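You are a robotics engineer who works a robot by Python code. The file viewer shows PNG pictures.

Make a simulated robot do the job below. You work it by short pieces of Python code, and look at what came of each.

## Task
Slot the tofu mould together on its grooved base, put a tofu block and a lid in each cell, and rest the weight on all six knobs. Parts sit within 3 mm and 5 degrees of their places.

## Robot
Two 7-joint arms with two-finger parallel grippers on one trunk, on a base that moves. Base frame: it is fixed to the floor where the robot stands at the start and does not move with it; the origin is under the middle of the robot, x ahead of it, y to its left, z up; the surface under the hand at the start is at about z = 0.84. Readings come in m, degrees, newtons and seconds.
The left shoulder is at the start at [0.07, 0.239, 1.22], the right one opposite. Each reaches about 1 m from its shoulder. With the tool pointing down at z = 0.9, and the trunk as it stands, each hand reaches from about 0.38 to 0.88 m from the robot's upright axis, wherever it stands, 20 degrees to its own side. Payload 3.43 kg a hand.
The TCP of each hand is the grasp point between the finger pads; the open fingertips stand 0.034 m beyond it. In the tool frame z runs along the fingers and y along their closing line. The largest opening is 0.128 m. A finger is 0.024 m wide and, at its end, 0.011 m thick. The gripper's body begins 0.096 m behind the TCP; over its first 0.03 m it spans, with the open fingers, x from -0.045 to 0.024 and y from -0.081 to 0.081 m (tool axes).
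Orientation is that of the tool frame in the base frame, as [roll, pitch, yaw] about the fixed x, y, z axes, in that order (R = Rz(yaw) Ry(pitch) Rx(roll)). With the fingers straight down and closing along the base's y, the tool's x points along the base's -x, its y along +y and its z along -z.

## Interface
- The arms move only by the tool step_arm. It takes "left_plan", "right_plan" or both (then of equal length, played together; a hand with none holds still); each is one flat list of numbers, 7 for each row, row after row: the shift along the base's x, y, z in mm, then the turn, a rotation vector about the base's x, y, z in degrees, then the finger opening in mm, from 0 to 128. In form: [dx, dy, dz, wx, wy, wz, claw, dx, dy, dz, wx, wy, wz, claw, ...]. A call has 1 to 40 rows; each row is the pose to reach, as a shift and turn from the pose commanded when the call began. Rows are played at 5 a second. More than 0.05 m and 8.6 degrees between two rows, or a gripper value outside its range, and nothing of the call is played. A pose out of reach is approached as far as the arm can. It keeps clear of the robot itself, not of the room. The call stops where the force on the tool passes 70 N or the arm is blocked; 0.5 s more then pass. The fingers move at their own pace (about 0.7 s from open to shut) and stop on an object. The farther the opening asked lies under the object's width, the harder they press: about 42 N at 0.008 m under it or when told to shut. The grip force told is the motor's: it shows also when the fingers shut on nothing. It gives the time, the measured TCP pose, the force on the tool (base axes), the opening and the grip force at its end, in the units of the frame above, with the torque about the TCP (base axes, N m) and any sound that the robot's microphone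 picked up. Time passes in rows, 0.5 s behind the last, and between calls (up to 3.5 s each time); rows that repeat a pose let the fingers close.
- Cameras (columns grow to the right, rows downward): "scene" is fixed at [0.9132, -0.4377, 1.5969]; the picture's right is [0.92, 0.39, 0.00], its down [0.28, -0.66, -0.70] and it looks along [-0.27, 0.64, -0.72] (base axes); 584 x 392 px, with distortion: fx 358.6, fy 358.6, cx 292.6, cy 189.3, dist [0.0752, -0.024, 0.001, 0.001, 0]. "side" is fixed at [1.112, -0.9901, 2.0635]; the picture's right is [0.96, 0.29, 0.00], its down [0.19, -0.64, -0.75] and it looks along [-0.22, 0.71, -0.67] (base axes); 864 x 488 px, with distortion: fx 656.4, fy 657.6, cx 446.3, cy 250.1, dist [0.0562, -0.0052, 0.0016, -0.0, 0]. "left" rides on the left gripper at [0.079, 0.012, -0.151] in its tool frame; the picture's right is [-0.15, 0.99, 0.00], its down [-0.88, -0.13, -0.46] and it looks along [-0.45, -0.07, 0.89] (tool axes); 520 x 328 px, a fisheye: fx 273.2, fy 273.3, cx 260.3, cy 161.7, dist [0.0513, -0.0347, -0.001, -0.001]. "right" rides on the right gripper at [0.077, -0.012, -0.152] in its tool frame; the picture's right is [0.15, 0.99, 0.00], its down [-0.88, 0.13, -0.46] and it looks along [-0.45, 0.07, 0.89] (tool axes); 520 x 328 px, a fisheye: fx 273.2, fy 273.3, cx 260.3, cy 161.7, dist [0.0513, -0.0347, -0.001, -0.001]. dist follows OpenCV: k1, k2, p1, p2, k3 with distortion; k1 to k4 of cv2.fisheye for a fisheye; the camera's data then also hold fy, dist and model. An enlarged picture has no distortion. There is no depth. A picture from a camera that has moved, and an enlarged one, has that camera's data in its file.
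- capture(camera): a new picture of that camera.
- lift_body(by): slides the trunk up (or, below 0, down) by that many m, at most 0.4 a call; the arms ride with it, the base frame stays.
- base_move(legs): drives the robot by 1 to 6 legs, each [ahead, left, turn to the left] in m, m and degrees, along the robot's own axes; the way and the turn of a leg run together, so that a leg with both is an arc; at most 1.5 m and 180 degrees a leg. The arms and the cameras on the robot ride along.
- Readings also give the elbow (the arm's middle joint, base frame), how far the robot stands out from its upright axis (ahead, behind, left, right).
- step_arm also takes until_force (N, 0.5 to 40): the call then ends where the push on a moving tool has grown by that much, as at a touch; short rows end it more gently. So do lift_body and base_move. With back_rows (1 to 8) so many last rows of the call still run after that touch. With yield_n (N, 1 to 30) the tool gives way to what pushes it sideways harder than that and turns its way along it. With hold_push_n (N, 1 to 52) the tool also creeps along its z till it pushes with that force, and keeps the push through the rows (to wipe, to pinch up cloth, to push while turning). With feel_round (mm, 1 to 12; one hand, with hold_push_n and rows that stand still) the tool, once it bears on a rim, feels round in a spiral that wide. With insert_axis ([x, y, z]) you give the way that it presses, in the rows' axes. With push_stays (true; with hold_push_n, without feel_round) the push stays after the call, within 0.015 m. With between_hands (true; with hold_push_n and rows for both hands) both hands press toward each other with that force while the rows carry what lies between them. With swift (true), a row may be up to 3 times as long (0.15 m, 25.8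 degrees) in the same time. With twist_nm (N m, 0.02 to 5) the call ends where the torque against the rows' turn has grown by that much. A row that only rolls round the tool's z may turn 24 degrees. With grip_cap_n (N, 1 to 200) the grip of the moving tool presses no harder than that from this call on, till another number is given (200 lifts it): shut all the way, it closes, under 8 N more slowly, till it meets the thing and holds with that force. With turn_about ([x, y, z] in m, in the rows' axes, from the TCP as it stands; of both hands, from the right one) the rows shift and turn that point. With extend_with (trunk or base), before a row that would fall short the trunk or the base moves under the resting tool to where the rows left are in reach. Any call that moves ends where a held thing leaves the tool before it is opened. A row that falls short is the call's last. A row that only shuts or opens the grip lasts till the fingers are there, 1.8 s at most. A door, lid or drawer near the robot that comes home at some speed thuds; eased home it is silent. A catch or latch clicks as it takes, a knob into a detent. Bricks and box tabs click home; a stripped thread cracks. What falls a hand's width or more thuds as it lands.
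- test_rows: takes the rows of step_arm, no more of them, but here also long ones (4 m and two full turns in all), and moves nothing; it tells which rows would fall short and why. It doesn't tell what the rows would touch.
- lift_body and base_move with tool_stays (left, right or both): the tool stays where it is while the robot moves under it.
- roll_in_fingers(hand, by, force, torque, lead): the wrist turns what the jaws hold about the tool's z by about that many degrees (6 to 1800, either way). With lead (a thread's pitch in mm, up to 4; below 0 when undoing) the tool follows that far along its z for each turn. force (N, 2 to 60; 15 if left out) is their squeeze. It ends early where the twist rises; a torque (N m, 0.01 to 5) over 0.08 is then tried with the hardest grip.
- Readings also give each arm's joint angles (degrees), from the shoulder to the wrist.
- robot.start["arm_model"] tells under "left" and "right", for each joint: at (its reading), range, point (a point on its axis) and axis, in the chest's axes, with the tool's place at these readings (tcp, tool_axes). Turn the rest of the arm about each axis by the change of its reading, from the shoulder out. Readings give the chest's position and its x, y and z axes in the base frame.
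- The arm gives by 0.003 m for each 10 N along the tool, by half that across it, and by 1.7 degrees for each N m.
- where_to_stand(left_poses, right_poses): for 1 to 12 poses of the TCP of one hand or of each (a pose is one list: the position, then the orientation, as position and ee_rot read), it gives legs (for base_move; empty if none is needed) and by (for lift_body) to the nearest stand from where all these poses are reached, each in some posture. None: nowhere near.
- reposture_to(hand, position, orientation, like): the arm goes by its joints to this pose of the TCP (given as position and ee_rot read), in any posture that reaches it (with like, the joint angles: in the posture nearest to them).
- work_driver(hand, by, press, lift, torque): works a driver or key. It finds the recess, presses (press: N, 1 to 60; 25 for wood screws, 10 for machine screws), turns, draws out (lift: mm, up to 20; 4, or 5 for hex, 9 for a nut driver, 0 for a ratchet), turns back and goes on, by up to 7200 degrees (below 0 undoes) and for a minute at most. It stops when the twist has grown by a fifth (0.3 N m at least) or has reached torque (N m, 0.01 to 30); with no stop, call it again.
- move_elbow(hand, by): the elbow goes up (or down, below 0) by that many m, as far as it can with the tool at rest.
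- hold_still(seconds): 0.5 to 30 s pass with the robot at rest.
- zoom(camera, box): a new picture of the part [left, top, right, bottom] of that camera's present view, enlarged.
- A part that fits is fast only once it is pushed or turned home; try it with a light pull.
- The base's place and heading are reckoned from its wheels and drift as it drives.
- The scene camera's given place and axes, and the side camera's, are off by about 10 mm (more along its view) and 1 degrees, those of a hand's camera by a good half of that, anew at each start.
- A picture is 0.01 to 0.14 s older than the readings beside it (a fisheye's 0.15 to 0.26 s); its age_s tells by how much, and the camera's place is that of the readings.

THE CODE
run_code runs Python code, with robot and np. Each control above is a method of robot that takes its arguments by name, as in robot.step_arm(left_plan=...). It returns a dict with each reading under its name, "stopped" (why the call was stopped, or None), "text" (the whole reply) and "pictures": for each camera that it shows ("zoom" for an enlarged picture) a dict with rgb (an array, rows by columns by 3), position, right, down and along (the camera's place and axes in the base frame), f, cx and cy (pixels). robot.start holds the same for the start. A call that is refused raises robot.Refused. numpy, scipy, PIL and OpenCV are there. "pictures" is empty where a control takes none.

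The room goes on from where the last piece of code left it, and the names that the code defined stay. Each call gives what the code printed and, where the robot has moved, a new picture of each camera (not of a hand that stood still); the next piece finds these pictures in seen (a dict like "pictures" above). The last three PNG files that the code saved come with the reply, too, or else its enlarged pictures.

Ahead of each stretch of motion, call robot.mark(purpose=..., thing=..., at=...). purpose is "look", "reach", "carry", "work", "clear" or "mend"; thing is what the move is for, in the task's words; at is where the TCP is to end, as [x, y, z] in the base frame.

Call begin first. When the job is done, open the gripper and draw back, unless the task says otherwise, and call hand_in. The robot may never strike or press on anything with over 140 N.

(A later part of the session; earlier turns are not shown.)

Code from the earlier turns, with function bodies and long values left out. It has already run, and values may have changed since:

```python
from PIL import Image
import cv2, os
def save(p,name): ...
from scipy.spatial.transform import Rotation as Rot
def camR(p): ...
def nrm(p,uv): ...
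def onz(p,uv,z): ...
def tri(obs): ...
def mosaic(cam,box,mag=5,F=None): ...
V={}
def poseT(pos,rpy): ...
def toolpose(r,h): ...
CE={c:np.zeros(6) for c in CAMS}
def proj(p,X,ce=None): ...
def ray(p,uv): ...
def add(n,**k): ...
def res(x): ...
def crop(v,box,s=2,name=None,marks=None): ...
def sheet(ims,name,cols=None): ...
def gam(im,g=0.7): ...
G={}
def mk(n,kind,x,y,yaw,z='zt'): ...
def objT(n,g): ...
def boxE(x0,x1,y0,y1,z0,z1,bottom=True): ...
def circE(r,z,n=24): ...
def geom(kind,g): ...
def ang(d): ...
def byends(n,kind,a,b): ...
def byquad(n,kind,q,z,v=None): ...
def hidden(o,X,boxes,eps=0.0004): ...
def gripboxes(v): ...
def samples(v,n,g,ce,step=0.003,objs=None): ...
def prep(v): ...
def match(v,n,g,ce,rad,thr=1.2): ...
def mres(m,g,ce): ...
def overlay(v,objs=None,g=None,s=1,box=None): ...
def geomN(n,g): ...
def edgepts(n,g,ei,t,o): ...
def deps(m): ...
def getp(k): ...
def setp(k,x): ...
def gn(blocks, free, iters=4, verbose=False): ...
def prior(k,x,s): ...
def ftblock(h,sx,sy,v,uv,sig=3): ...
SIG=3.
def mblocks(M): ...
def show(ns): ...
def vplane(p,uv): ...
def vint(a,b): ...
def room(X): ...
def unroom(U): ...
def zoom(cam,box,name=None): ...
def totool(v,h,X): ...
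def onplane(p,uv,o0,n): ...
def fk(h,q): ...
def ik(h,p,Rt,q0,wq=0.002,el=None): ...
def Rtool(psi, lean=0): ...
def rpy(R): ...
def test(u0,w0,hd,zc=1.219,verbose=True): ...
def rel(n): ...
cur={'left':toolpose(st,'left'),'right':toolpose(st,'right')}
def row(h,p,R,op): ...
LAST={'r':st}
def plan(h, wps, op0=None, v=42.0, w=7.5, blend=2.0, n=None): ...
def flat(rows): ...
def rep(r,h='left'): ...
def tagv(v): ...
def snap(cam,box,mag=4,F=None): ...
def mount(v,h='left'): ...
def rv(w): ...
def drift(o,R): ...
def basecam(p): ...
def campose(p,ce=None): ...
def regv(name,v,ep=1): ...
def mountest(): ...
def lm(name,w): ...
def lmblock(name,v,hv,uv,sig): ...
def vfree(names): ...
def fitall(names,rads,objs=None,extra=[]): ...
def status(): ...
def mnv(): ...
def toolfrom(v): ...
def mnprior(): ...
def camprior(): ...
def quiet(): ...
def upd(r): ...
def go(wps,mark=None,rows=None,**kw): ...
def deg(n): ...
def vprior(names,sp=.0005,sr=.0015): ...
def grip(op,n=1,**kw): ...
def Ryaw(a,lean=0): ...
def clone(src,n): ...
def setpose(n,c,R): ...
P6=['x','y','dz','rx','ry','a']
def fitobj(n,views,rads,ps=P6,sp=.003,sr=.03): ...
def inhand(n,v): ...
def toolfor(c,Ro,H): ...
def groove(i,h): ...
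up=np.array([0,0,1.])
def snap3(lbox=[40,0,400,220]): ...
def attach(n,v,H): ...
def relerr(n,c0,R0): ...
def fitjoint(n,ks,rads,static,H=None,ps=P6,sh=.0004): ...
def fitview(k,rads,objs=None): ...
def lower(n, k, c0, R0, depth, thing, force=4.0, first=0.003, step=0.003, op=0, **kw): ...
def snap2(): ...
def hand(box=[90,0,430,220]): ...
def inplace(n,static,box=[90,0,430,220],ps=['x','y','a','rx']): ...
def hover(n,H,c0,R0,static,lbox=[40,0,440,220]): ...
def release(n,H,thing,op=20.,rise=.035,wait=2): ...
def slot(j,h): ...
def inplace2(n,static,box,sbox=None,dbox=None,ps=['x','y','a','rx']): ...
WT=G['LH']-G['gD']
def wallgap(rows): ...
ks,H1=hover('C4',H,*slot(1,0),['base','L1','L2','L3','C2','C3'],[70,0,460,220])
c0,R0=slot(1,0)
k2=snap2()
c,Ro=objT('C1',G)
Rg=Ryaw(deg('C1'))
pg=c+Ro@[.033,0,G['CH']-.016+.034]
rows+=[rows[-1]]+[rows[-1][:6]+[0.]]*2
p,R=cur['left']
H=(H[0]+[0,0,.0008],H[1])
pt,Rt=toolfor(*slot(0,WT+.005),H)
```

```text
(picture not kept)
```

```python
ks,H1=hover('C1',H,*slot(0,0),['base','L1','L2','L3','C2','C3','C4'],[20,0,380,220])
for n,j in(('C2',3),('C3',2),('C4',1)): fitobj(n,ks,[3,2],['x','y','dz','ry']);print(n,*[a.round(2) for a in relerr(n,*slot(j,0))])
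quiet()
```

```text
l33 0.53 [ 0.5  -1.61 -1.85  0.06  0.13  0.09]
by in-hand pose [-0.54  0.85 40.95] [-0.02  0.01  0.31]
 joint C1 rms 0.53 n [76, 196, 198, 327, 10, 110, 145, 155, 154, 127] view [ 0.13 -1.62 -1.5   0.03  0.05  0.04] sd [0.18 0.29 0.25 0.25 0.18 0.2 ]
by pictures [-1.37  0.33 42.62] [-0.15 -0.19  0.56]
 in hand [-32.16  -0.48  51.42] [-179.83   -0.18    0.32]
 fit C2 rms 0.39 n [163, 106, 104] sd [0.2  0.47 0.5  0.12]
C2 [-0.15 -0.47  1.33] [-0.    0.27 -0.  ]
 fit C3 rms 0.35 n [154, 144, 127] sd [0.2  0.22 0.29 0.11]
C3 [-0.51  0.08  1.34] [-0.   -0.07  0.  ]
 fit C4 rms 0.34 n [127, 130, 130] sd [0.18 0.14 0.22 0.14]
C4 [-0.6   0.15  1.53] [ 0.    0.07 -0.  ]
at 106 s; pictures: q.png
```

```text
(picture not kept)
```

```python
def fitheld(n,ks,H,static,rads=[5,3,2],sp=[.002,.00015,.0015],sr=[.003,.01,.0012]):
    k=ks[0];free=vfree([k])+[n+'.'+a for a in P6];pr=vprior([k],.002,.003)
    def f():
        h=inhand(n,k);return np.r_[(h[0]-H[0])/sp,Rot.from_matrix(h[1]@H[1].T).as_rotvec()/sr]
    pr.append((f,set(free),None))
    for rad in rads:
        M=[m for kk in ks for m in [match(V[kk],n,G,CE,rad)] if m]+[m for s in static for m in [match(V[k],s,G,CE,rad)] if m]
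        rms,sg=gn(mblocks(M)+pr,free,3)
    H1=inhand(n,k);print(' rms',round(rms*SIG,2),'in hand',(H1[0]*1000).round(2),Rot.from_matrix(H1[1]).as_euler('xyz',degrees=True).round(2),[round(float(np.median(np.abs(mres(m,G,CE)))),2) for m in M]);return H1
Hs=(np.array([-.0322,-.00025,.052]),Rot.from_euler('xyz',[-179.95,-.2,0],degrees=True).as_matrix())
H1=fitheld('C1',ks,Hs,['base','L2','L3','C2','C3','C4']);print(*[a.round(2) for a in relerr('C1',*slot(0,0))])
overlay(V[ks[0]],['base','L1','L2','L3','C2','C3','C4','C1'],s=.6).save('a.png')
```

```text
rms 0.47 in hand [-32.45  -0.16  51.17] [-179.91   -0.37    0.01] [0.54, 0.27, 0.27, 0.42, 0.57, 0.97, 0.25, 0.25, 0.26]
[-1.62  0.08 42.8 ] [-0.23  0.06  0.9 ]
at 106 s; pictures: a.png
```

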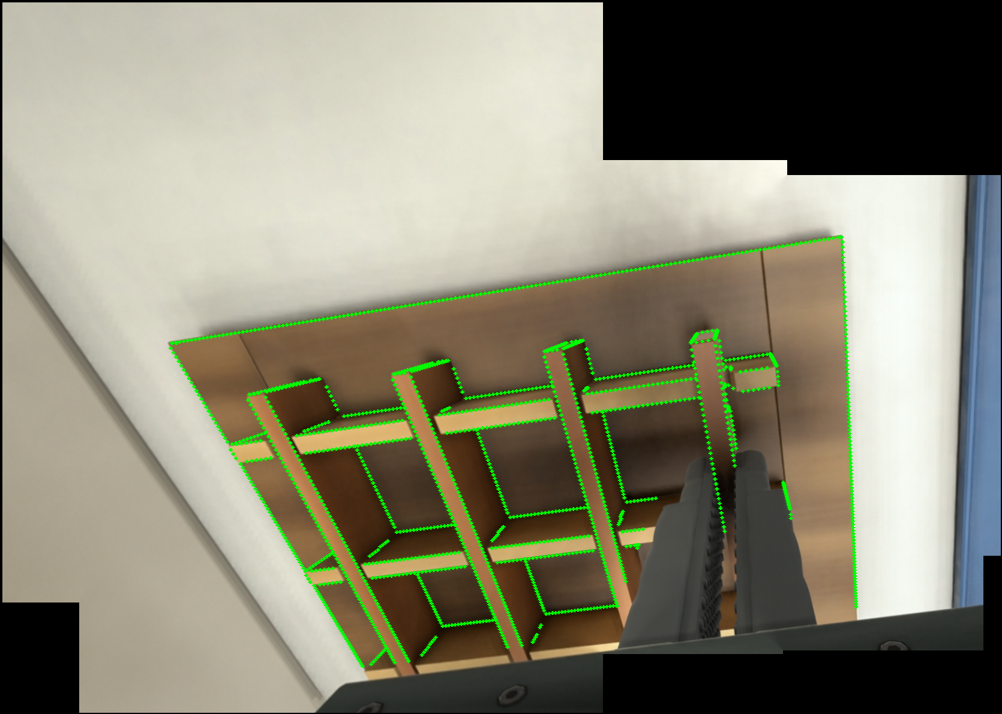

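```python
c0,R0=slot(0,0)
r=lower('C1',ks[0],c0+R0@[-.0005,-.0002,0],R0@rv([0,0,np.radians(.1)]),.004,'last cross board down into its slots',force=9.,first=.002,step=.005)
k2=snap2();setpose('C1',*slot(0,0.0012));fitobj('C1',k2,[6,3,2],['x','dz','ry']);print(relerr('C1',*slot(0,0)))
sheet([crop(V[k2[0]],[80,120,540,420],1.4),crop(V[k2[1]],[70,130,530,430],1.4)],'a.png')
```

```text
t 108.2 stop stopped in row 10 (left hand): the force on the tool changed by as much as was asked; the commanded pose now lies on the row's line, as far along as the tool got | left room [732.3 290.7 915.5] rot [179.6, -0.4, 6.8] F [-0.7, 0.2, 0.6] T [-0.02, -0.02, 0.0] w 0.0071 41.6 q [ 100.  110. -123.  113. -103.   69.   43.] elbow [0.485 0.491 1.276] chest z 1.3131
   rows 10 err mm [1.74 1.94 6.67] deg [-0.25 -0.06 -0.32] []
   went down by 42.7 from height 42.8
 fit C1 rms 0.32 n [184, 185] sd [0.19 0.13 0.13]
(array([-0.5496,  0.0685,  1.0266]), array([0.    , 0.1914, 0.    ]))
at 108 s; pictures: scene, left, side, a.png
```

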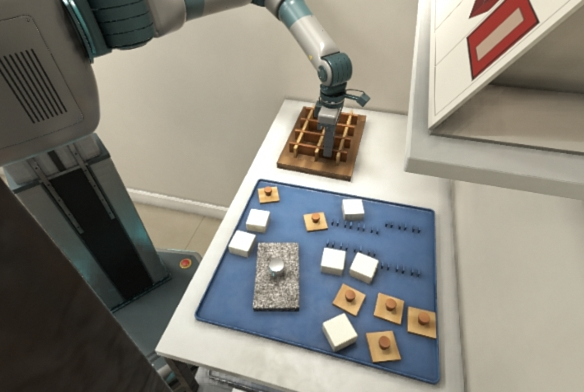

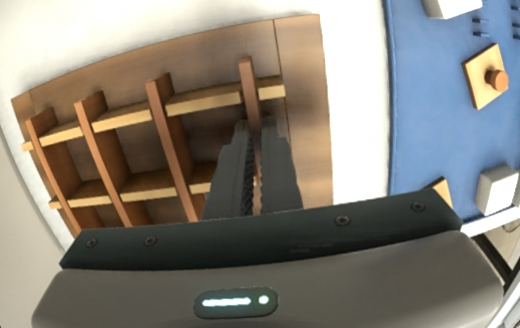

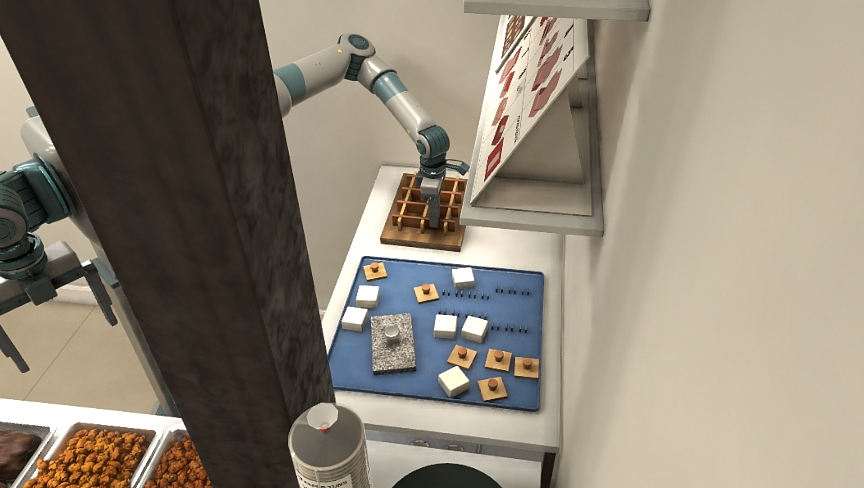

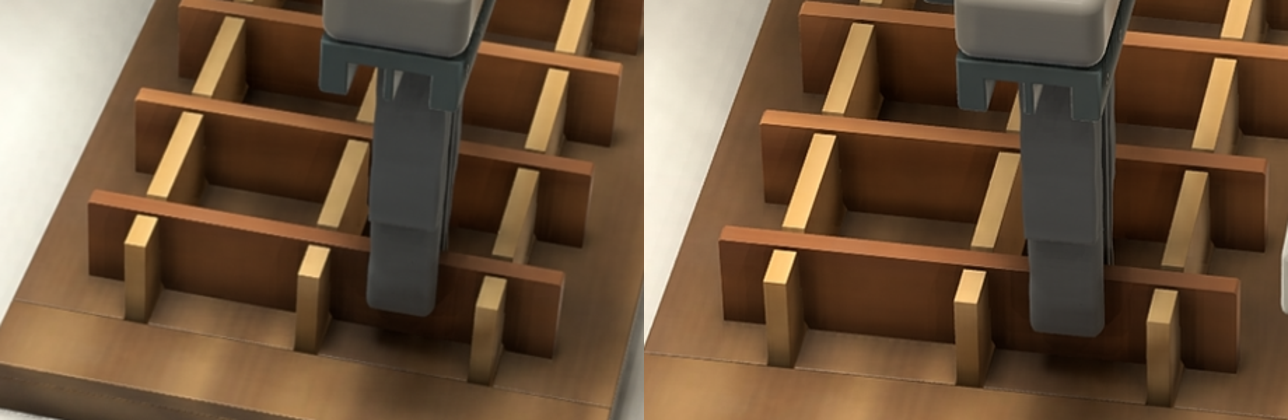

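```python
def nearyaw(a,ref): return a+90*np.round((ref-a)/90)
def tofupose(n,dep=.0075):
    c,Ro=objT(n,G);return c+up*(G[n+'.h']-dep+.034),Ryaw(nearyaw(deg(n),7.1))
def picktofu(n,p,R,thing,z1=.03):
    pg,Rg=tofupose(n);d=pg-p;d[2]=0;d/=np.linalg.norm(d)
    rows=plan('left',[(p+up*z1+d*.03,R,66),(pg+up*.05-d*.025,Rg,66),(pg+up*.022,Rg,66,22),(pg,Rg,66,12)],v=47);rows+=[rows[-1]]+[rows[-1][:6]+[0.]]*2
    return go([(pg,Rg,0)],rows=rows,mark=('reach',thing),grip_cap_n=4.)
p,R=release('C1',H1,'last cross board of the mould',op=22.,rise=.032)
r=picktofu('T4',p,R,'first tofu block',z1=.04)
```

```text
t 110.1 stop None | left room [733.3 291.3 947.3] rot [179.6, -0.4, 6.8] F [-0.5, -0.5, -0.2] T [-0.03, 0.02, -0.03] w 0.0221 0.0 q [  99.  111. -117.  115. -101.   74.   42.] elbow [0.474 0.495 1.278] chest z 1.3132
   rows 5 err mm [1.59 2.68 2.74] deg [-0.37 -0.02 -0.32] []
t 114.5 stop None | left room [814.7 -71.3 901.7] rot [-179.8, -0.3, 9.8] F [-0.4, -0.4, -0.7] T [0.03, 0.01, -0.01] w 0.0517 6.2 q [  91.   58. -120.  100.  -96.   61.   83.] elbow [0.729 0.217 1.302] chest z 1.3151
   rows 16 err mm [0.72 1.95 2.34] deg [ 0.11 -0.26 -0.08] []
at 115 s; pictures: scene, left, side
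```

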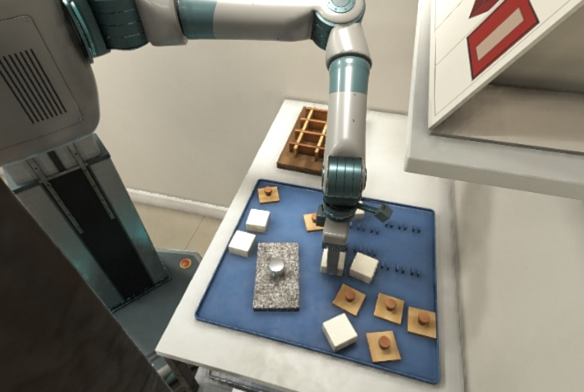

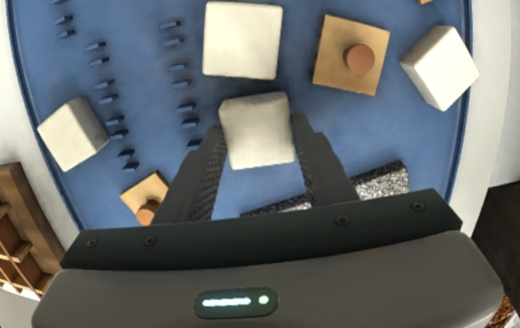

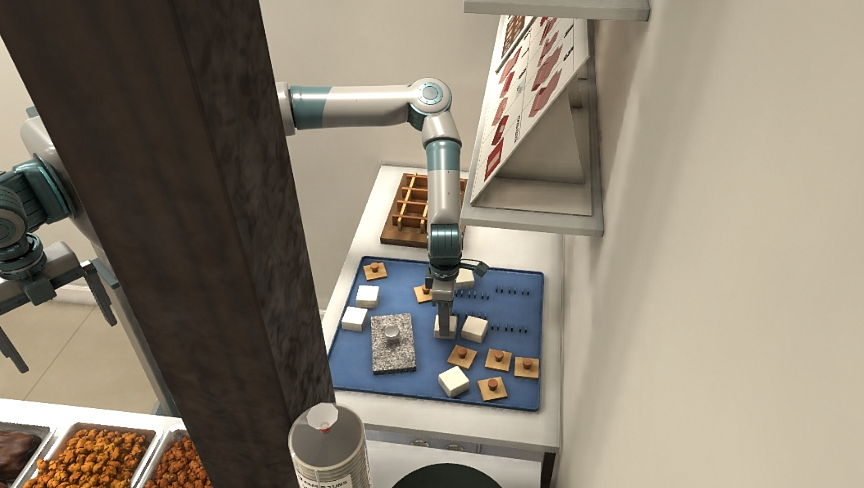

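```python
k,H=inplace2('T4',['T5','T3','T6','D3','D2','base'],[60,0,480,220],[295,225,392,290],[385,290,529,371],ps=['x','y','a']);p,R=cur['left']
print('depth',(G['T4.h']-(H[0][2]-.034))*1000)
sheet([overlay(V[k],['T4','T5','T3','T6','D3','D2'],s=.45),crop(V['sc'+k],[100,50,450,330],1.6)],'a.png')
```

```text
l35 0.45 [ 0.11 -2.54 -1.37 -0.17  0.05 -0.01]
 fit T4 rms 0.36 n [59, 42, 60] sd [0.11 0.14 0.35]
 in hand [-0.35  0.   56.78] [-179.95   -0.19    0.03]
depth 6.463626838772812
at 115 s; pictures: a.png
```

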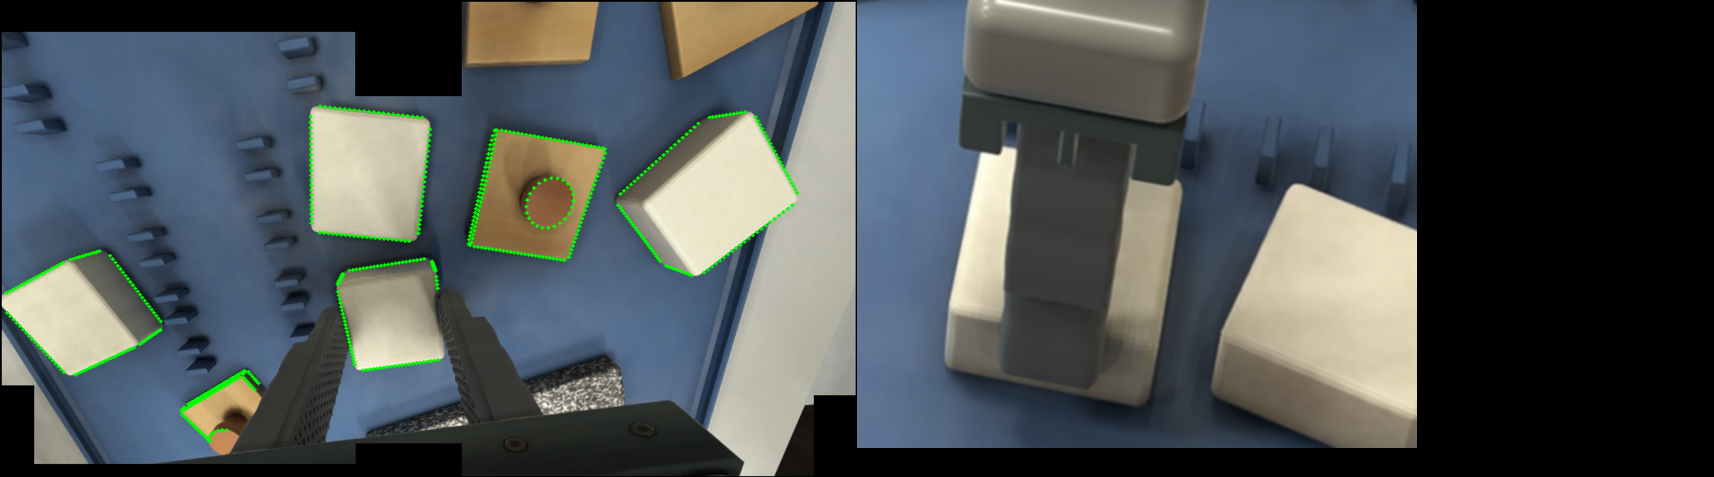

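```python
def cell(i,j,h):
    cb,Rb=objT('base',G);return cb+Rb@[(i-.5)*G['pitch']-.0002,(j-1)*G['pitch'],h],Rb
def square(H,R0):
    # use the quarter turn of a square part that needs the least turn of the hand
    R=cur['left'][1];best=min(range(4),key=lambda q:Rot.from_matrix((R0@(H[1]@rv([0,0,q*np.pi/2])).T)@R.T).magnitude())
    return (H[0],H[1]@rv([0,0,best*np.pi/2])),best
def carry(n,H,c0,R0,thing,lift=.07,v=42,over=.013):
    p,R=cur['left'];pt,Rt=toolfor(c0,R0,H);d=pt-p;d[2]=0;d/=np.linalg.norm(d)
    return go([(p+up*.03,R,0,15),(p+up*lift+d*.02,R,0,28),(pt+up*over-d*.02,Rt,0),(pt+up*.007,Rt,0,22),(pt,Rt,0,10)],v=v,mark=('carry',thing))
H,q=square(H,cell(1,2,0)[1]);print(q)
H=(H[0]+[0,0,.0005],H[1])
r=carry('T4',H,*cell(1,2,WT+.006),'first tofu block to its cell')
```

```text
0
t 118.7 stop None | left room [737.3 456.1 961.6] rot [179.5, -0.1, 7.2] F [-0.5, -0.1, 0.1] T [0.0, 0.0, -0.01] w 0.0518 6.4 q [ 103.  121. -112.   96.  -98.   80.   14.] elbow [0.408 0.51  1.262] chest z 1.3151
   rows 19 err mm [-0.03  2.31  0.12] deg [-0.36  0.07  0.05] []
at 119 s; pictures: scene, left, side
```

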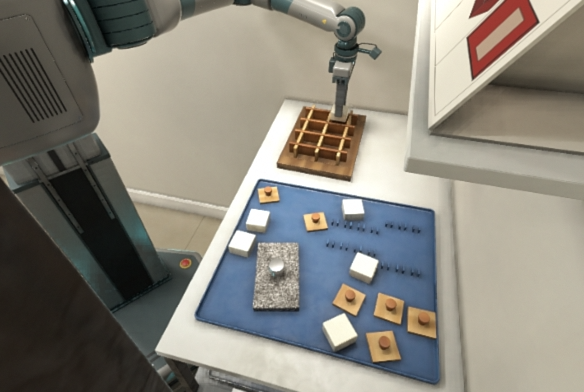

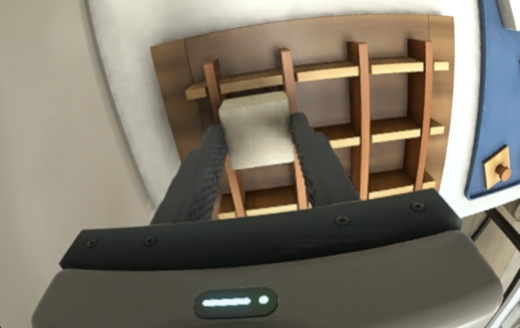

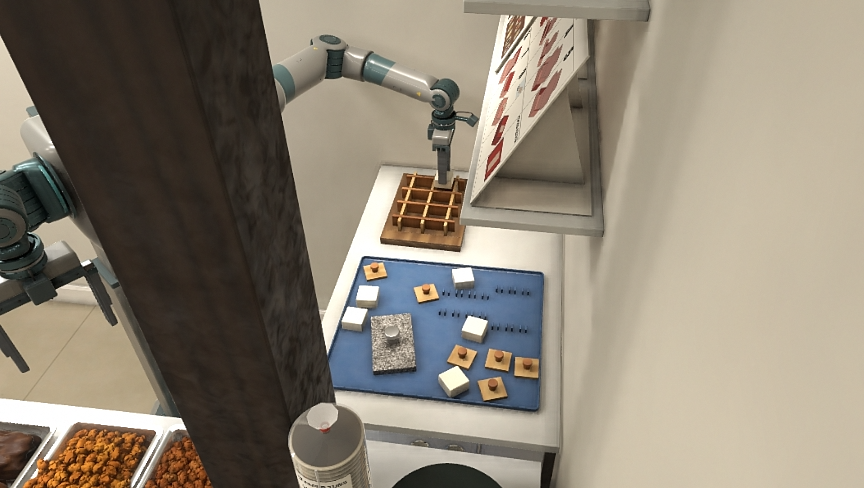

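```python
MOULD=['base','L1','L2','L3','C1','C2','C3','C4']
def hover2(n,H,c0,R0,lbox=[110,0,470,220],static=MOULD):
    ks=snap3(lbox);attach(n,ks[0],H);fitview(ks[0],[18,12,6,3,2],static);attach(n,ks[0],H)
    print('by in-hand pose',*[a.round(2) for a in relerr(n,c0,R0)])
    H1=fitheld(n,ks,H,static,[6,3,2],sp=[.0015,.0004,.0012],sr=[.005,.02,.004]);print('by pictures',*[a.round(2) for a in relerr(n,c0,R0)])
    p,R=toolfrom(V[ks[0]]);print(' tips over walls',round((p[2]-.034-G['zb']-WT)*1000,1));return ks,H1
ks,H1=hover2('T4',H,*cell(1,2,0))
sheet([overlay(V[ks[0]],MOULD+['T4'],s=.45),overlay(V[ks[1]],['T4'],s=1.5,box=[300,0,600,250])],'a.png')
```

```text
l36 0.57 [ 1.36 -4.02  1.53  0.12  0.22 -0.03]
by in-hand pose [-0.02 -1.62 44.42] [-0.21  0.26  0.02]
 rms 0.56 in hand [-0.59 -0.06 57.33] [-179.96   -0.04    0.05] [0.46, 0.26, 0.2, 0.15, 1.21, 0.76, 0.97, 1.5, 0.51, 0.61, 0.7]
by pictures [-0.36 -1.55 44.32] [-0.24  0.03  0.02]
 tips over walls 31.2
at 119 s; pictures: a.png
```

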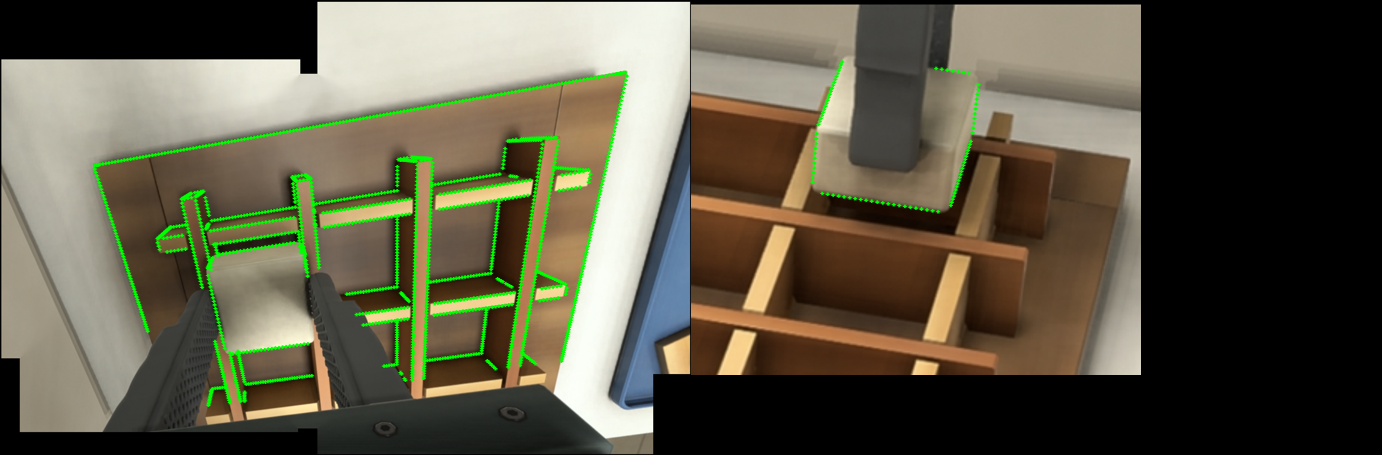

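```python
def settofu(n,ks,H1,i,j,thing):
    c0,R0=cell(i,j,0);c,_=objT(n,G);e=relerr(n,c0,R0)[0]/1000
    hrel=WT+.0012-(H1[0][2]-.034)
    r=lower(n,ks[0],c0+R0@[e[0]*.15-.0002,e[1]*.15,0],R0,-hrel,thing,force=3.,first=.003,step=.005)
    cur['left']=toolfor(c0+up*hrel,R0,H1);return r
r=settofu('T4',ks,H1,1,2,'first tofu block down into its cell')
if r['stopped'] is None: p,R=release(None,None,'first tofu block',op=62.,rise=.02,wait=2)
k2=snap2();setpose('T4',*cell(1,2,0));fitobj('T4',k2,[8,4,2],['x','y','a']);print(relerr('T4',*cell(1,2,0)))
crop(V[k2[0]],[330,30,580,230],2.5).save('a.png')
```

```text
t 120.9 stop stopped in row 7 (left hand): the force on the tool changed by as much as was asked; the commanded pose now lies on the row's line, as far along as the tool got | left room [737.8 457.6 934.8] rot [-179.9, -0.2, 7.1] F [0.3, -0.1, -1.0] T [-0.01, -0.03, -0.01] w 0.0518 6.7 q [ 104.  121. -116.   95.  -99.   76.   14.] elbow [0.409 0.512 1.254] chest z 1.3131
   rows 7 err mm [ 0.94  3.93 -0.44] deg [ 0.2  -0.36  0.07] []
   went down by 26.8 from height 44.3
 fit T4 rms 0.52 n [14, 11] sd [0.7  2.76 1.31]
(array([-0.6465,  0.1403,  0.    ]), array([ 0.    ,  0.    , -0.2618]))
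at 121 s; pictures: scene, left, side, a.png
```

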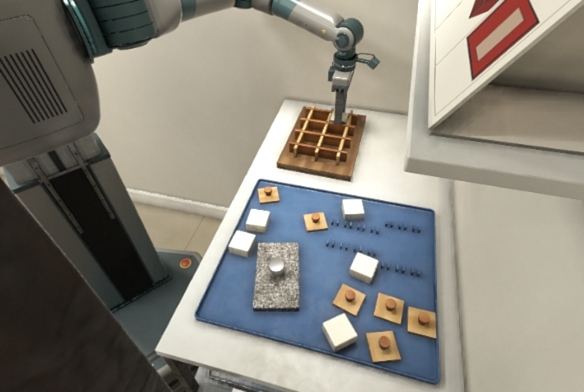

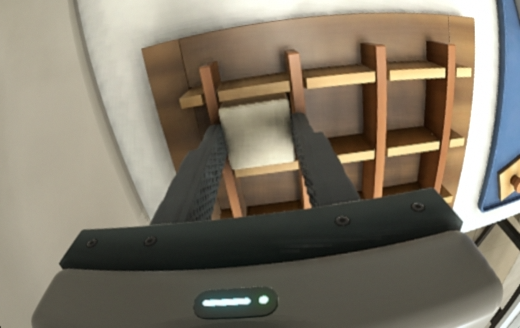

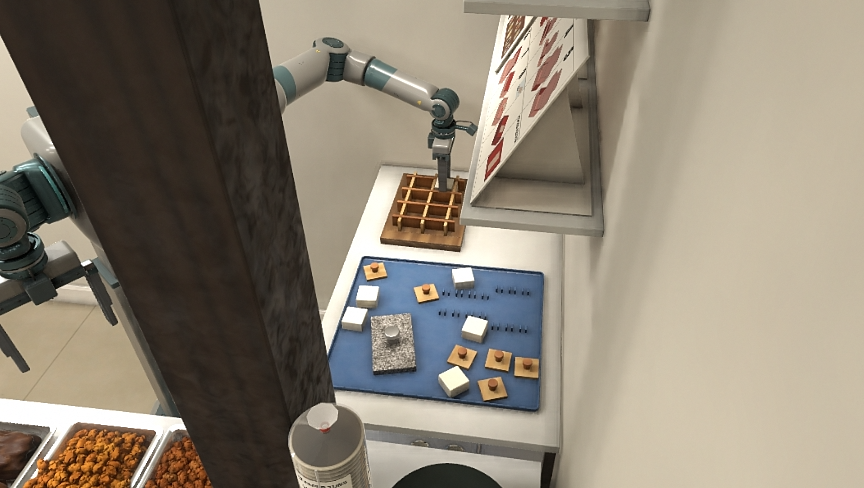

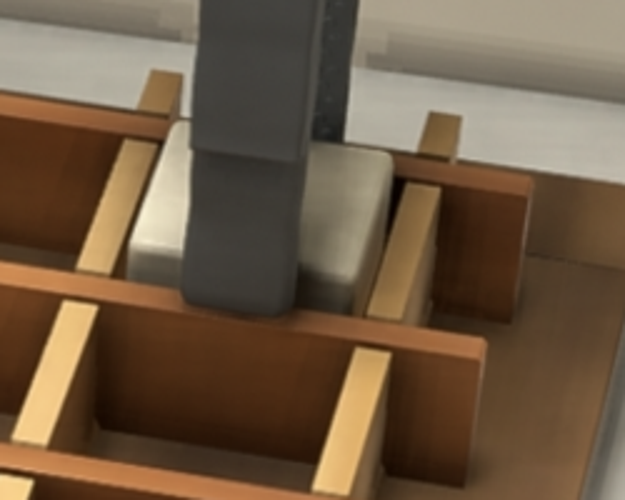

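```python
ks,H2=hover2('T4',H1,*cell(1,2,0));quiet()
```

```text
l38 0.57 [ 0.14 -3.06  0.08  0.1   0.33 -0.08]
by in-hand pose [-0.41  1.5  14.41] [ 0.35 -0.04 -0.01]
 rms 0.57 in hand [-0.25 -0.05 56.82] [-179.97    0.22    0.09] [0.24, 0.27, 0.02, 0.25, 0.36, 0.91, 0.74, 1.66, 0.59, 0.72, 0.88]
by pictures [-0.09  1.48 14.9 ] [ 0.34 -0.36 -0.04]
 tips over walls 1.3
at 121 s; pictures: q.png
```

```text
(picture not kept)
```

```python
cur['left']=toolfrom(V[ks[0]])
p,R=release(None,None,'first tofu block',op=66.,rise=.018,wait=2)
print(LAST['r']['text'][-300:])
```

```text
t 122.7 stop None | left room [737.7 457.  952.3] rot [-179.9, -0.1, 7.1] F [-0.1, 0.7, 0.2] T [0.04, -0.04, -0.01] w 0.0658 0.0 q [ 102.  121. -113.   96.  -98.   78.   14.] elbow [0.41  0.512 1.262] chest z 1.3131
   rows 4 err mm [0.59 2.88 0.72] deg [-0.11 -0.01  0.07] []
ut the tool's z of: [180.0, -160.0]
trunk travel left (down, up): [-0.794, 0.146]
robot x, y, heading: [0.1259, -0.0306, -29.5]
stands out: [0.425, 0.299, 0.848, 0.667]
chest position: [0.1257, -0.0327, 1.3131]
chest axes: [[0.8699, -0.4932, -0.0015], [0.4932, 0.8699, -0.001], [0.0018, 0.0002, 1.0]]
at 123 s; pictures: scene, left, side
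```

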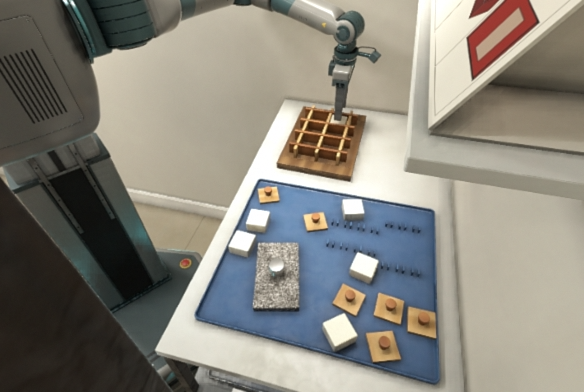

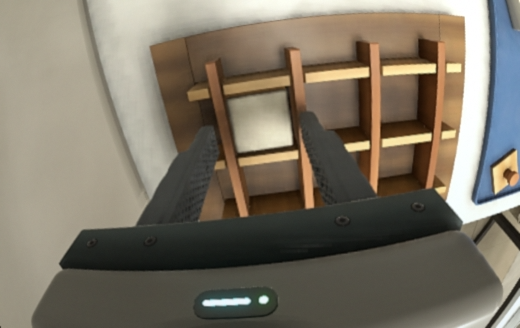

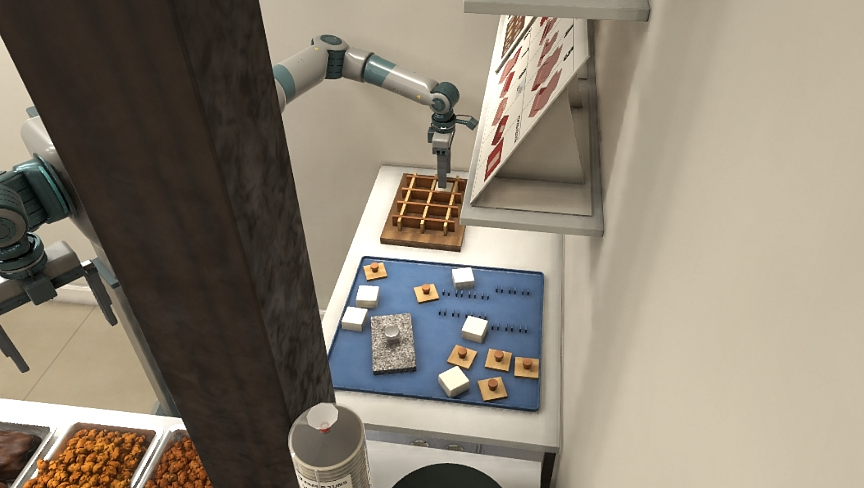

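```python
ks=snap3([110,0,470,220]);fitview(ks[0],[18,12,6,3,2],MOULD)
def tofutop(n,ks,i,j):
    setpose(n,*cell(i,j,0));fitobj(n,ks,[12,8,4,2],['x','y','a']);print(n,*[a.round(2) for a in relerr(n,*cell(i,j,0))])
tofutop('T4',ks,1,2)
kk=ks+['l38','l36','l33'];fr=[n+'.'+a for n in MOULD[1:] for a in('x','y','a','dz','rx')]+vfree(kk)
for rad in(4,2.5):
    M=[m for k in kk for n in MOULD for m in [match(V[k],n,G,CE,rad)] if m and not(k=='l33' and n in('C1','L1'))]
    rms,sg=gn(mblocks(M)+vprior(kk,.002,.003)+[prior(a,G[a],.0005 if a[-1] in 'xyz' and a[-2:]!='rx' else .005) for a in fr if a[0]!='v'],fr,3)
print(rms*SIG)
for n,t in[('L1',groove(0,-G['gD'])),('L2',groove(1,-G['gD'])),('L3',groove(2,-G['gD'])),('C1',slot(0,0)),('C4',slot(1,0)),('C3',slot(2,0)),('C2',slot(3,0))]: print(n,*[a.round(2) for a in relerr(n,*t)])
cur['left']=toolfrom(V[ks[0]])
v=V[ks[0]];u_=proj(v,cell(1,2,.03)[0])[0];overlay(v,['T4'],s=1.3,box=[u_[0]-250,u_[1]-200,u_[0]+250,u_[1]+180]).save('a.png')
```

```text
l39 0.63 [-0.49 -0.02 -1.98 -0.28  0.2  -0.01]
 fit T4 rms 0.52 n [50, 19, 19] sd [0.2  0.19 0.57]
T4 [-1.17 -0.02  0.  ] [0.   0.   0.21]
0.4948647347722786
L1 [-0.34  0.6  -0.52] [ 0.17  0.04 -0.07]
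L2 [-0.52  0.9  -0.68] [0.49 0.12 0.05]
L3 [-0.33  0.11 -0.61] [-0.45 -0.19  0.  ]
C1 [-0.5  -0.74  0.59] [ 0.11  0.19 -0.19]
C4 [-0.68  0.02  0.42] [ 0.03  0.07 -0.  ]
C3 [-0.58  0.33  0.26] [ 0.46 -0.07  0.05]
C2 [-0.49 -0.18  0.42] [0.11 0.27 0.07]
at 123 s; pictures: a.png
```

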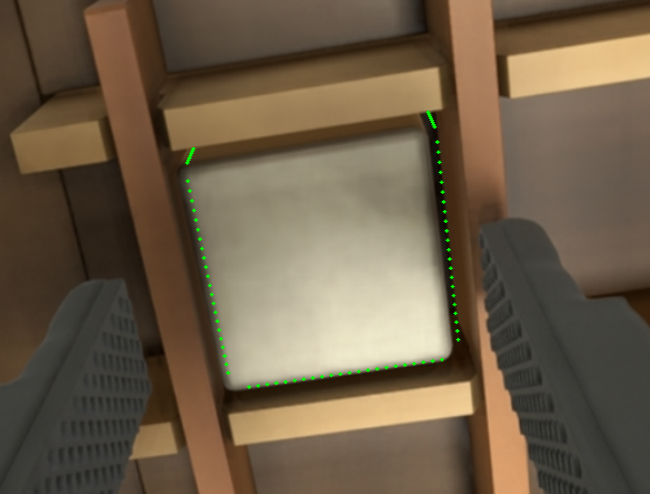

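```python
def cell(i,j,h):
    cb,Rb=objT('base',G);return cb+Rb@[(i-.5)*G['pitch']-.0005,(j-1)*G['pitch']-.0001,h],Rb
def lowerT(n,k,c0,R0,h,thing,force=3.,gain=.8,first=.003,step=.005,op=0,yawfix=.35):
    # shift only (and yaw if needed): bring the held part over c0 and down to height h
    cur['left']=toolfrom(V[k]);p,R=cur['left'];c,Ro=objT(n,G);e,er=relerr(n,c0,R0)
    Dz=rv([0,0,-np.radians(er[2])]) if abs(er[2])>yawfix else np.eye(3)
    sh=(c0-c)*gain;sh[2]=0;h0=c[2]-c0[2];p1=c+Dz@(p-c)+sh
    hs=list(np.arange(h0-first,h+1e-4,-step))+[h]
    rows=[row('left',p1+up*(x-h0),Dz@R,op) for x in hs];pe=p1+up*(h-h0)
    z0=LAST['r']['left_position'][2]
    r=go([(pe,Dz@R,op)],rows=rows,mark=('carry',thing),until_force=force)
    print('   went down by',round((z0-r['left_position'][2])*1000,1),'of',round((h0-h)*1000,1));cur['left']=(pe,Dz@R);return r
def rep(r,h='left'):
    p,R=toolpose(r,h)
    print('t',r['clock'],'stop',(r['stopped'] or '')[:40],(room(p)*1000).round(1),'F',r[h+'_contact_force'],'w',r[h+'_grip_width'],r[h+'_grip_force'],'q',np.round(r[h+'_joint angles']).astype(int),'el',room(r[h+'_elbow']).round(2))
ONTRAY=['T1','T2','T3','T5','T6','D1','D2','D3','D4','D5','D6','W']
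def tofucycle(n,i,j,name):
    p,R=cur['left'];r=picktofu(n,p,R,name,z1=.012);assert .049<r['left_grip_width']<.054
    ONTRAY.remove(n)
    k,H=inplace(n,ONTRAY+['base'],[60,0,480,220],['x','y','a']);dep=G[n+'.h']-(H[0][2]-.034);print('depth',round(dep*1000,1));assert dep>.005 and abs(H[0][0])<.004
    H,q=square(H,cell(i,j,0)[1]);H=(H[0]+[0,0,.0005],H[1])
    if q%2: G[n+'.w1'],G[n+'.w2']=G[n+'.w2'],G[n+'.w1']
    r=carry(n,H,*cell(i,j,WT+.005),name+' to its cell');assert r['stopped'] is None and r['left_grip_width']>.049
    ks,H1=hover2(n,H,*cell(i,j,0),[[160,0,520,220],[110,0,470,220],[110,0,470,220]][2-j] if 0 else [90,0,450,220]);e,er=relerr(n,*cell(i,j,0));assert abs(e[:2]).max()<4.5 and abs(er).max()<2.5
    hrel=WT+.0022-(H1[0][2]-.034)
    r=lowerT(n,ks[0],*cell(i,j,0),hrel,name+' down into its cell')
    k=hand([90,0,450,220]);attach(n,k,H1);fitview(k,[18,12,6,3,2],MOULD);attach(n,k,H1);e,er=relerr(n,*cell(i,j,0));print('at release',e.round(2),er.round(2));cur['left']=toolfrom(V[k])
    assert e[2]<18 and abs(e[:2]).max()<2.0
    release(None,None,name,op=66.,rise=.018,wait=2);setpose(n,*cell(i,j,0));quiet()
r=picktofu
pg,Rg=tofupose('T5');print(rpy(Rg))
tofucycle('T5',1,1,'second tofu block')
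```

```text
[180.      0.     -4.153]
t 128.8 stop  [886.  -70.3 901.6] F [-1.5, 0.2, 1.2] w 0.0515 4.8 q [  92   54 -122   85  -86   60   54] el [0.74 0.19 1.31]
   rows 20 err mm [2.07 0.19 0.66] deg [ 0.3  -0.06 -0.38] []
l40 0.44 [-0.8  -1.43  0.2  -0.15  0.    0.04]
 fit T5 rms 0.36 n [59] sd [0.15 0.16 0.47]
 in hand [-2.4   0.03 56.35] [179.85  -0.01  -0.11]
depth 6.7
t 132.7 stop  [737.8 389.3 960.3] F [1.1, 0.3, -1.1] w 0.0515 4.5 q [ 106  119 -115  105 -101   82   25] el [0.43 0.51 1.25]
   rows 18 err mm [1.52 2.62 0.78] deg [ 0.3  -0.16 -0.02] []
l41 0.53 [-1.62 -0.94  0.65 -0.45  0.11  0.08]
by in-hand pose [-0.73  0.53 43.02] [-0.13  0.01  0.06]
 rms 0.55 in hand [-2.18  0.04 57.43] [179.86  -0.37  -0.1 ] [1.22, 0.33, 0.54, 0.52, 0.82, 0.18, 0.27, 0.29, 0.38, 0.69, 0.85]
by pictures [-0.48  0.39 42.37] [-0.04  0.38  0.03]
 tips over walls 29.3
t 134.3 stop  [739.4 388.1 934. ] F [0.3, 0.2, -0.7] w 0.0515 4.5 q [ 106  118 -119  104 -101   78   25] el [0.43 0.51 1.25]
   rows 6 err mm [ 2.01  2.32 -1.38] deg [ 0.22 -0.16 -0.07] []
   went down by 26.3 of 27.1
l42 0.52 [-1.45 -0.98  2.25 -0.24  0.11  0.12]
at release [-0.07  0.88 16.24] [-0.04  0.36  0.08]
t 135.8 stop  [737.9 389.2 951.1] F [0.6, -0.2, 0.7] w 0.0661 0.1 q [ 105  119 -116  105 -100   80   25] el [0.43 0.51 1.25]
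   rows 4 err mm [ 0.78  0.97 -1.64] deg [ 0.15 -0.09 -0.06] []
at 136 s; pictures: scene, left, side, q.png
```

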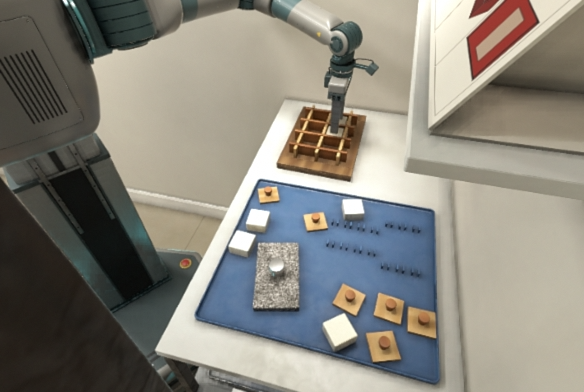

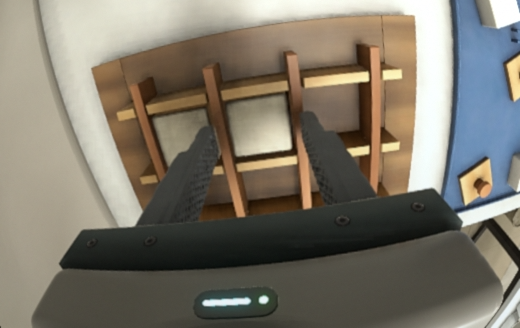

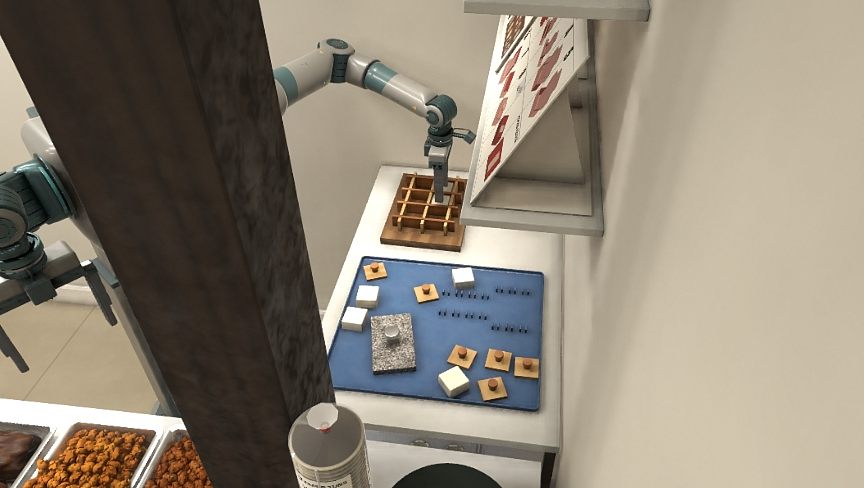

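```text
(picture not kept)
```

```python
tofucycle('T6',1,0,'third tofu block')
```

```text
t 142.6 stop  [ 855.2 -233.9  899.2] F [-0.5, -0.2, 1.2] w 0.0518 4.6 q [  87   37 -114   75  -85   64  116] el [0.75 0.06 1.28]
   rows 22 err mm [ 1.19  0.56 -2.42] deg [0.08 0.23 0.23] []
l43 0.57 [ 2.2  -3.02 -0.12 -0.09  0.49  0.01]
 fit T6 rms 0.39 n [45] sd [0.26 0.25 0.63]
 in hand [ 0.67 -1.63 53.85] [179.49   0.53   0.13]
depth 9.4
t 147.7 stop  [732.8 322.9 958.5] F [0.3, -0.6, -1.3] w 0.0518 5.1 q [ 102  114 -116  113 -101   78   37] el [0.45 0.5  1.27]
   rows 20 err mm [ 0.63  3.39 -0.31] deg [-0.3  -0.57 -0.05] []
l44 0.5 [-1.44  0.34 -0.09 -0.13  0.15  0.18]
by in-hand pose [-0.91  3.01 41.25] [-0.39 -0.41  0.13]
 rms 0.52 in hand [ 0.09 -1.48 55.76] [179.51   0.98   0.17] [1.31, 0.47, 0.32, 0.71, 0.91, 0.45, 0.31, 0.48, 0.28, 0.24, 0.28]
by pictures [-1.5   2.82 39.81] [-0.33 -0.93  0.07]
 tips over walls 25.1
t 149.3 stop  [733.7 320.  934.7] F [-0.1, -1.0, -0.5] w 0.0518 4.4 q [ 101  113 -120  112 -102   74   38] el [0.46 0.5  1.27]
   rows 5 err mm [ 1.31 -0.66  0.26] deg [ 0.08 -0.01 -0.04] []
   went down by 23.8 of 22.9
l45 0.46 [-0.8  -1.08  0.62 -0.04 -0.1  -0.  ]
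at release [ 0.45 -1.13 17.64] [-0.3  -1.04  0.03]
t 150.8 stop  [735.4 319.9 954. ] F [0.2, 0.0, -0.1] w 0.0658 0.1 q [ 102  114 -117  112 -101   77   37] el [0.46 0.5  1.27]
   rows 4 err mm [1.63 0.17 0.05] deg [-0.04  0.06 -0.55] []
at 151 s; pictures: scene, left, side, q.png
```

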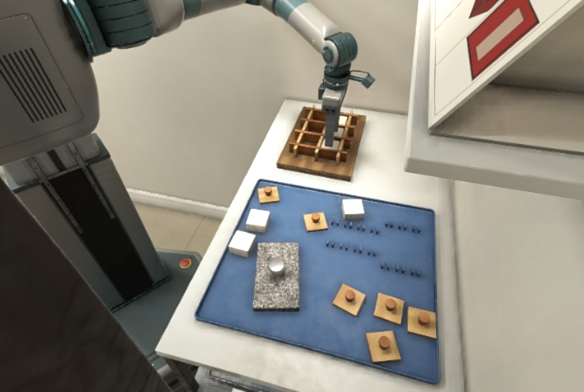

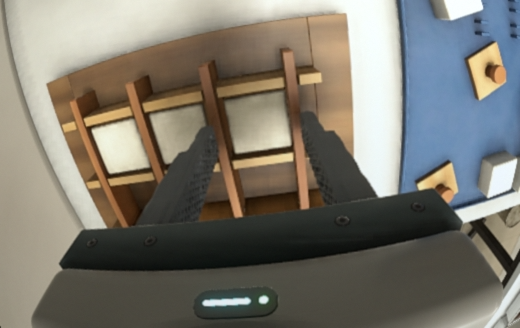

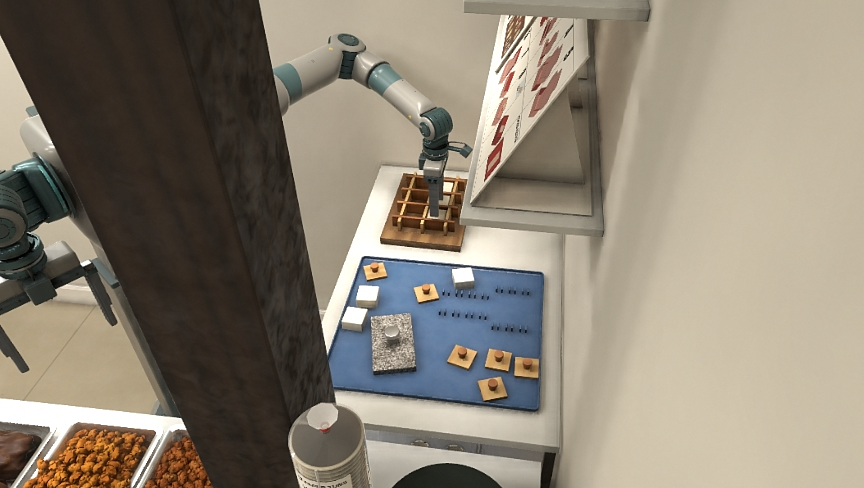

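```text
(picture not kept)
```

```python
def rect(v,z,x0,x1,y0,y1,res=.00025):
    cb,Rb=objT('base',G);xs=np.arange(x0,x1,res);ys=np.arange(y0,y1,res)
    YY,XX=np.meshgrid(ys[::-1],xs[::-1]);P3=cb+np.c_[XX.ravel(),YY.ravel(),np.full(XX.size,z)]@Rb.T
    uv=proj(v,P3).astype(np.float32).reshape(*XX.shape,2)
    return cv2.remap(v['rgb'],uv[...,0],uv[...,1],cv2.INTER_CUBIC),xs[::-1],ys[::-1]
def tofugap(v,i,j,ztop=.0285,res=.0002):
    cx,cy=(i-.5)*G['pitch'],(j-1)*G['pitch']
    im,xs,ys=rect(v,ztop,cx-.036,cx+.036,cy-.036,cy+.036,res);g=im.astype(float).min(2);n=len(xs);m=n//2
    out=[]
    for ax,co,c0 in((1,ys,cy),(0,xs,cx)):
        pr=g[m-70:m+70].mean(0) if ax==1 else g[:,m-70:m+70].mean(1);d=np.gradient(cv2.GaussianBlur(pr[None],(0,0),1.2)[0])
        a=np.argmax(d[25:85])+25;b=np.argmin(d[n-85:n-25])+n-85;out.append((round(((co[a]+co[b])/2-c0)*1000,2),round((co[a]-co[b])*1000,1)))
    return im,out
k=hand([60,0,420,220]);fitview(k,[18,12,6,3,2],MOULD);cur['left']=toolfrom(V[k]);ims=[]
for j in(2,1,0):
    im,o_=tofugap(V[k],1,j);print(j,'w (centre,size)',o_[0],'u',o_[1]);im=im.copy();cv2.rectangle(im,(180-129,180-129),(180+129,180+129),(0,255,0),1);ims.append(Image.fromarray(im))
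sheet(ims,'a.png')
```

```text
l46 0.52 [-1.61  0.7  -4.92 -0.05  0.16  0.15]
2 w (centre,size) (np.float64(2.4), np.float64(50.4)) u (np.float64(-2.0), np.float64(50.8))
1 w (centre,size) (np.float64(1.7), np.float64(50.2)) u (np.float64(1.4), np.float64(43.2))
0 w (centre,size) (np.float64(-1.2), np.float64(49.6)) u (np.float64(-1.7), np.float64(49.4))
at 151 s; pictures: a.png
```

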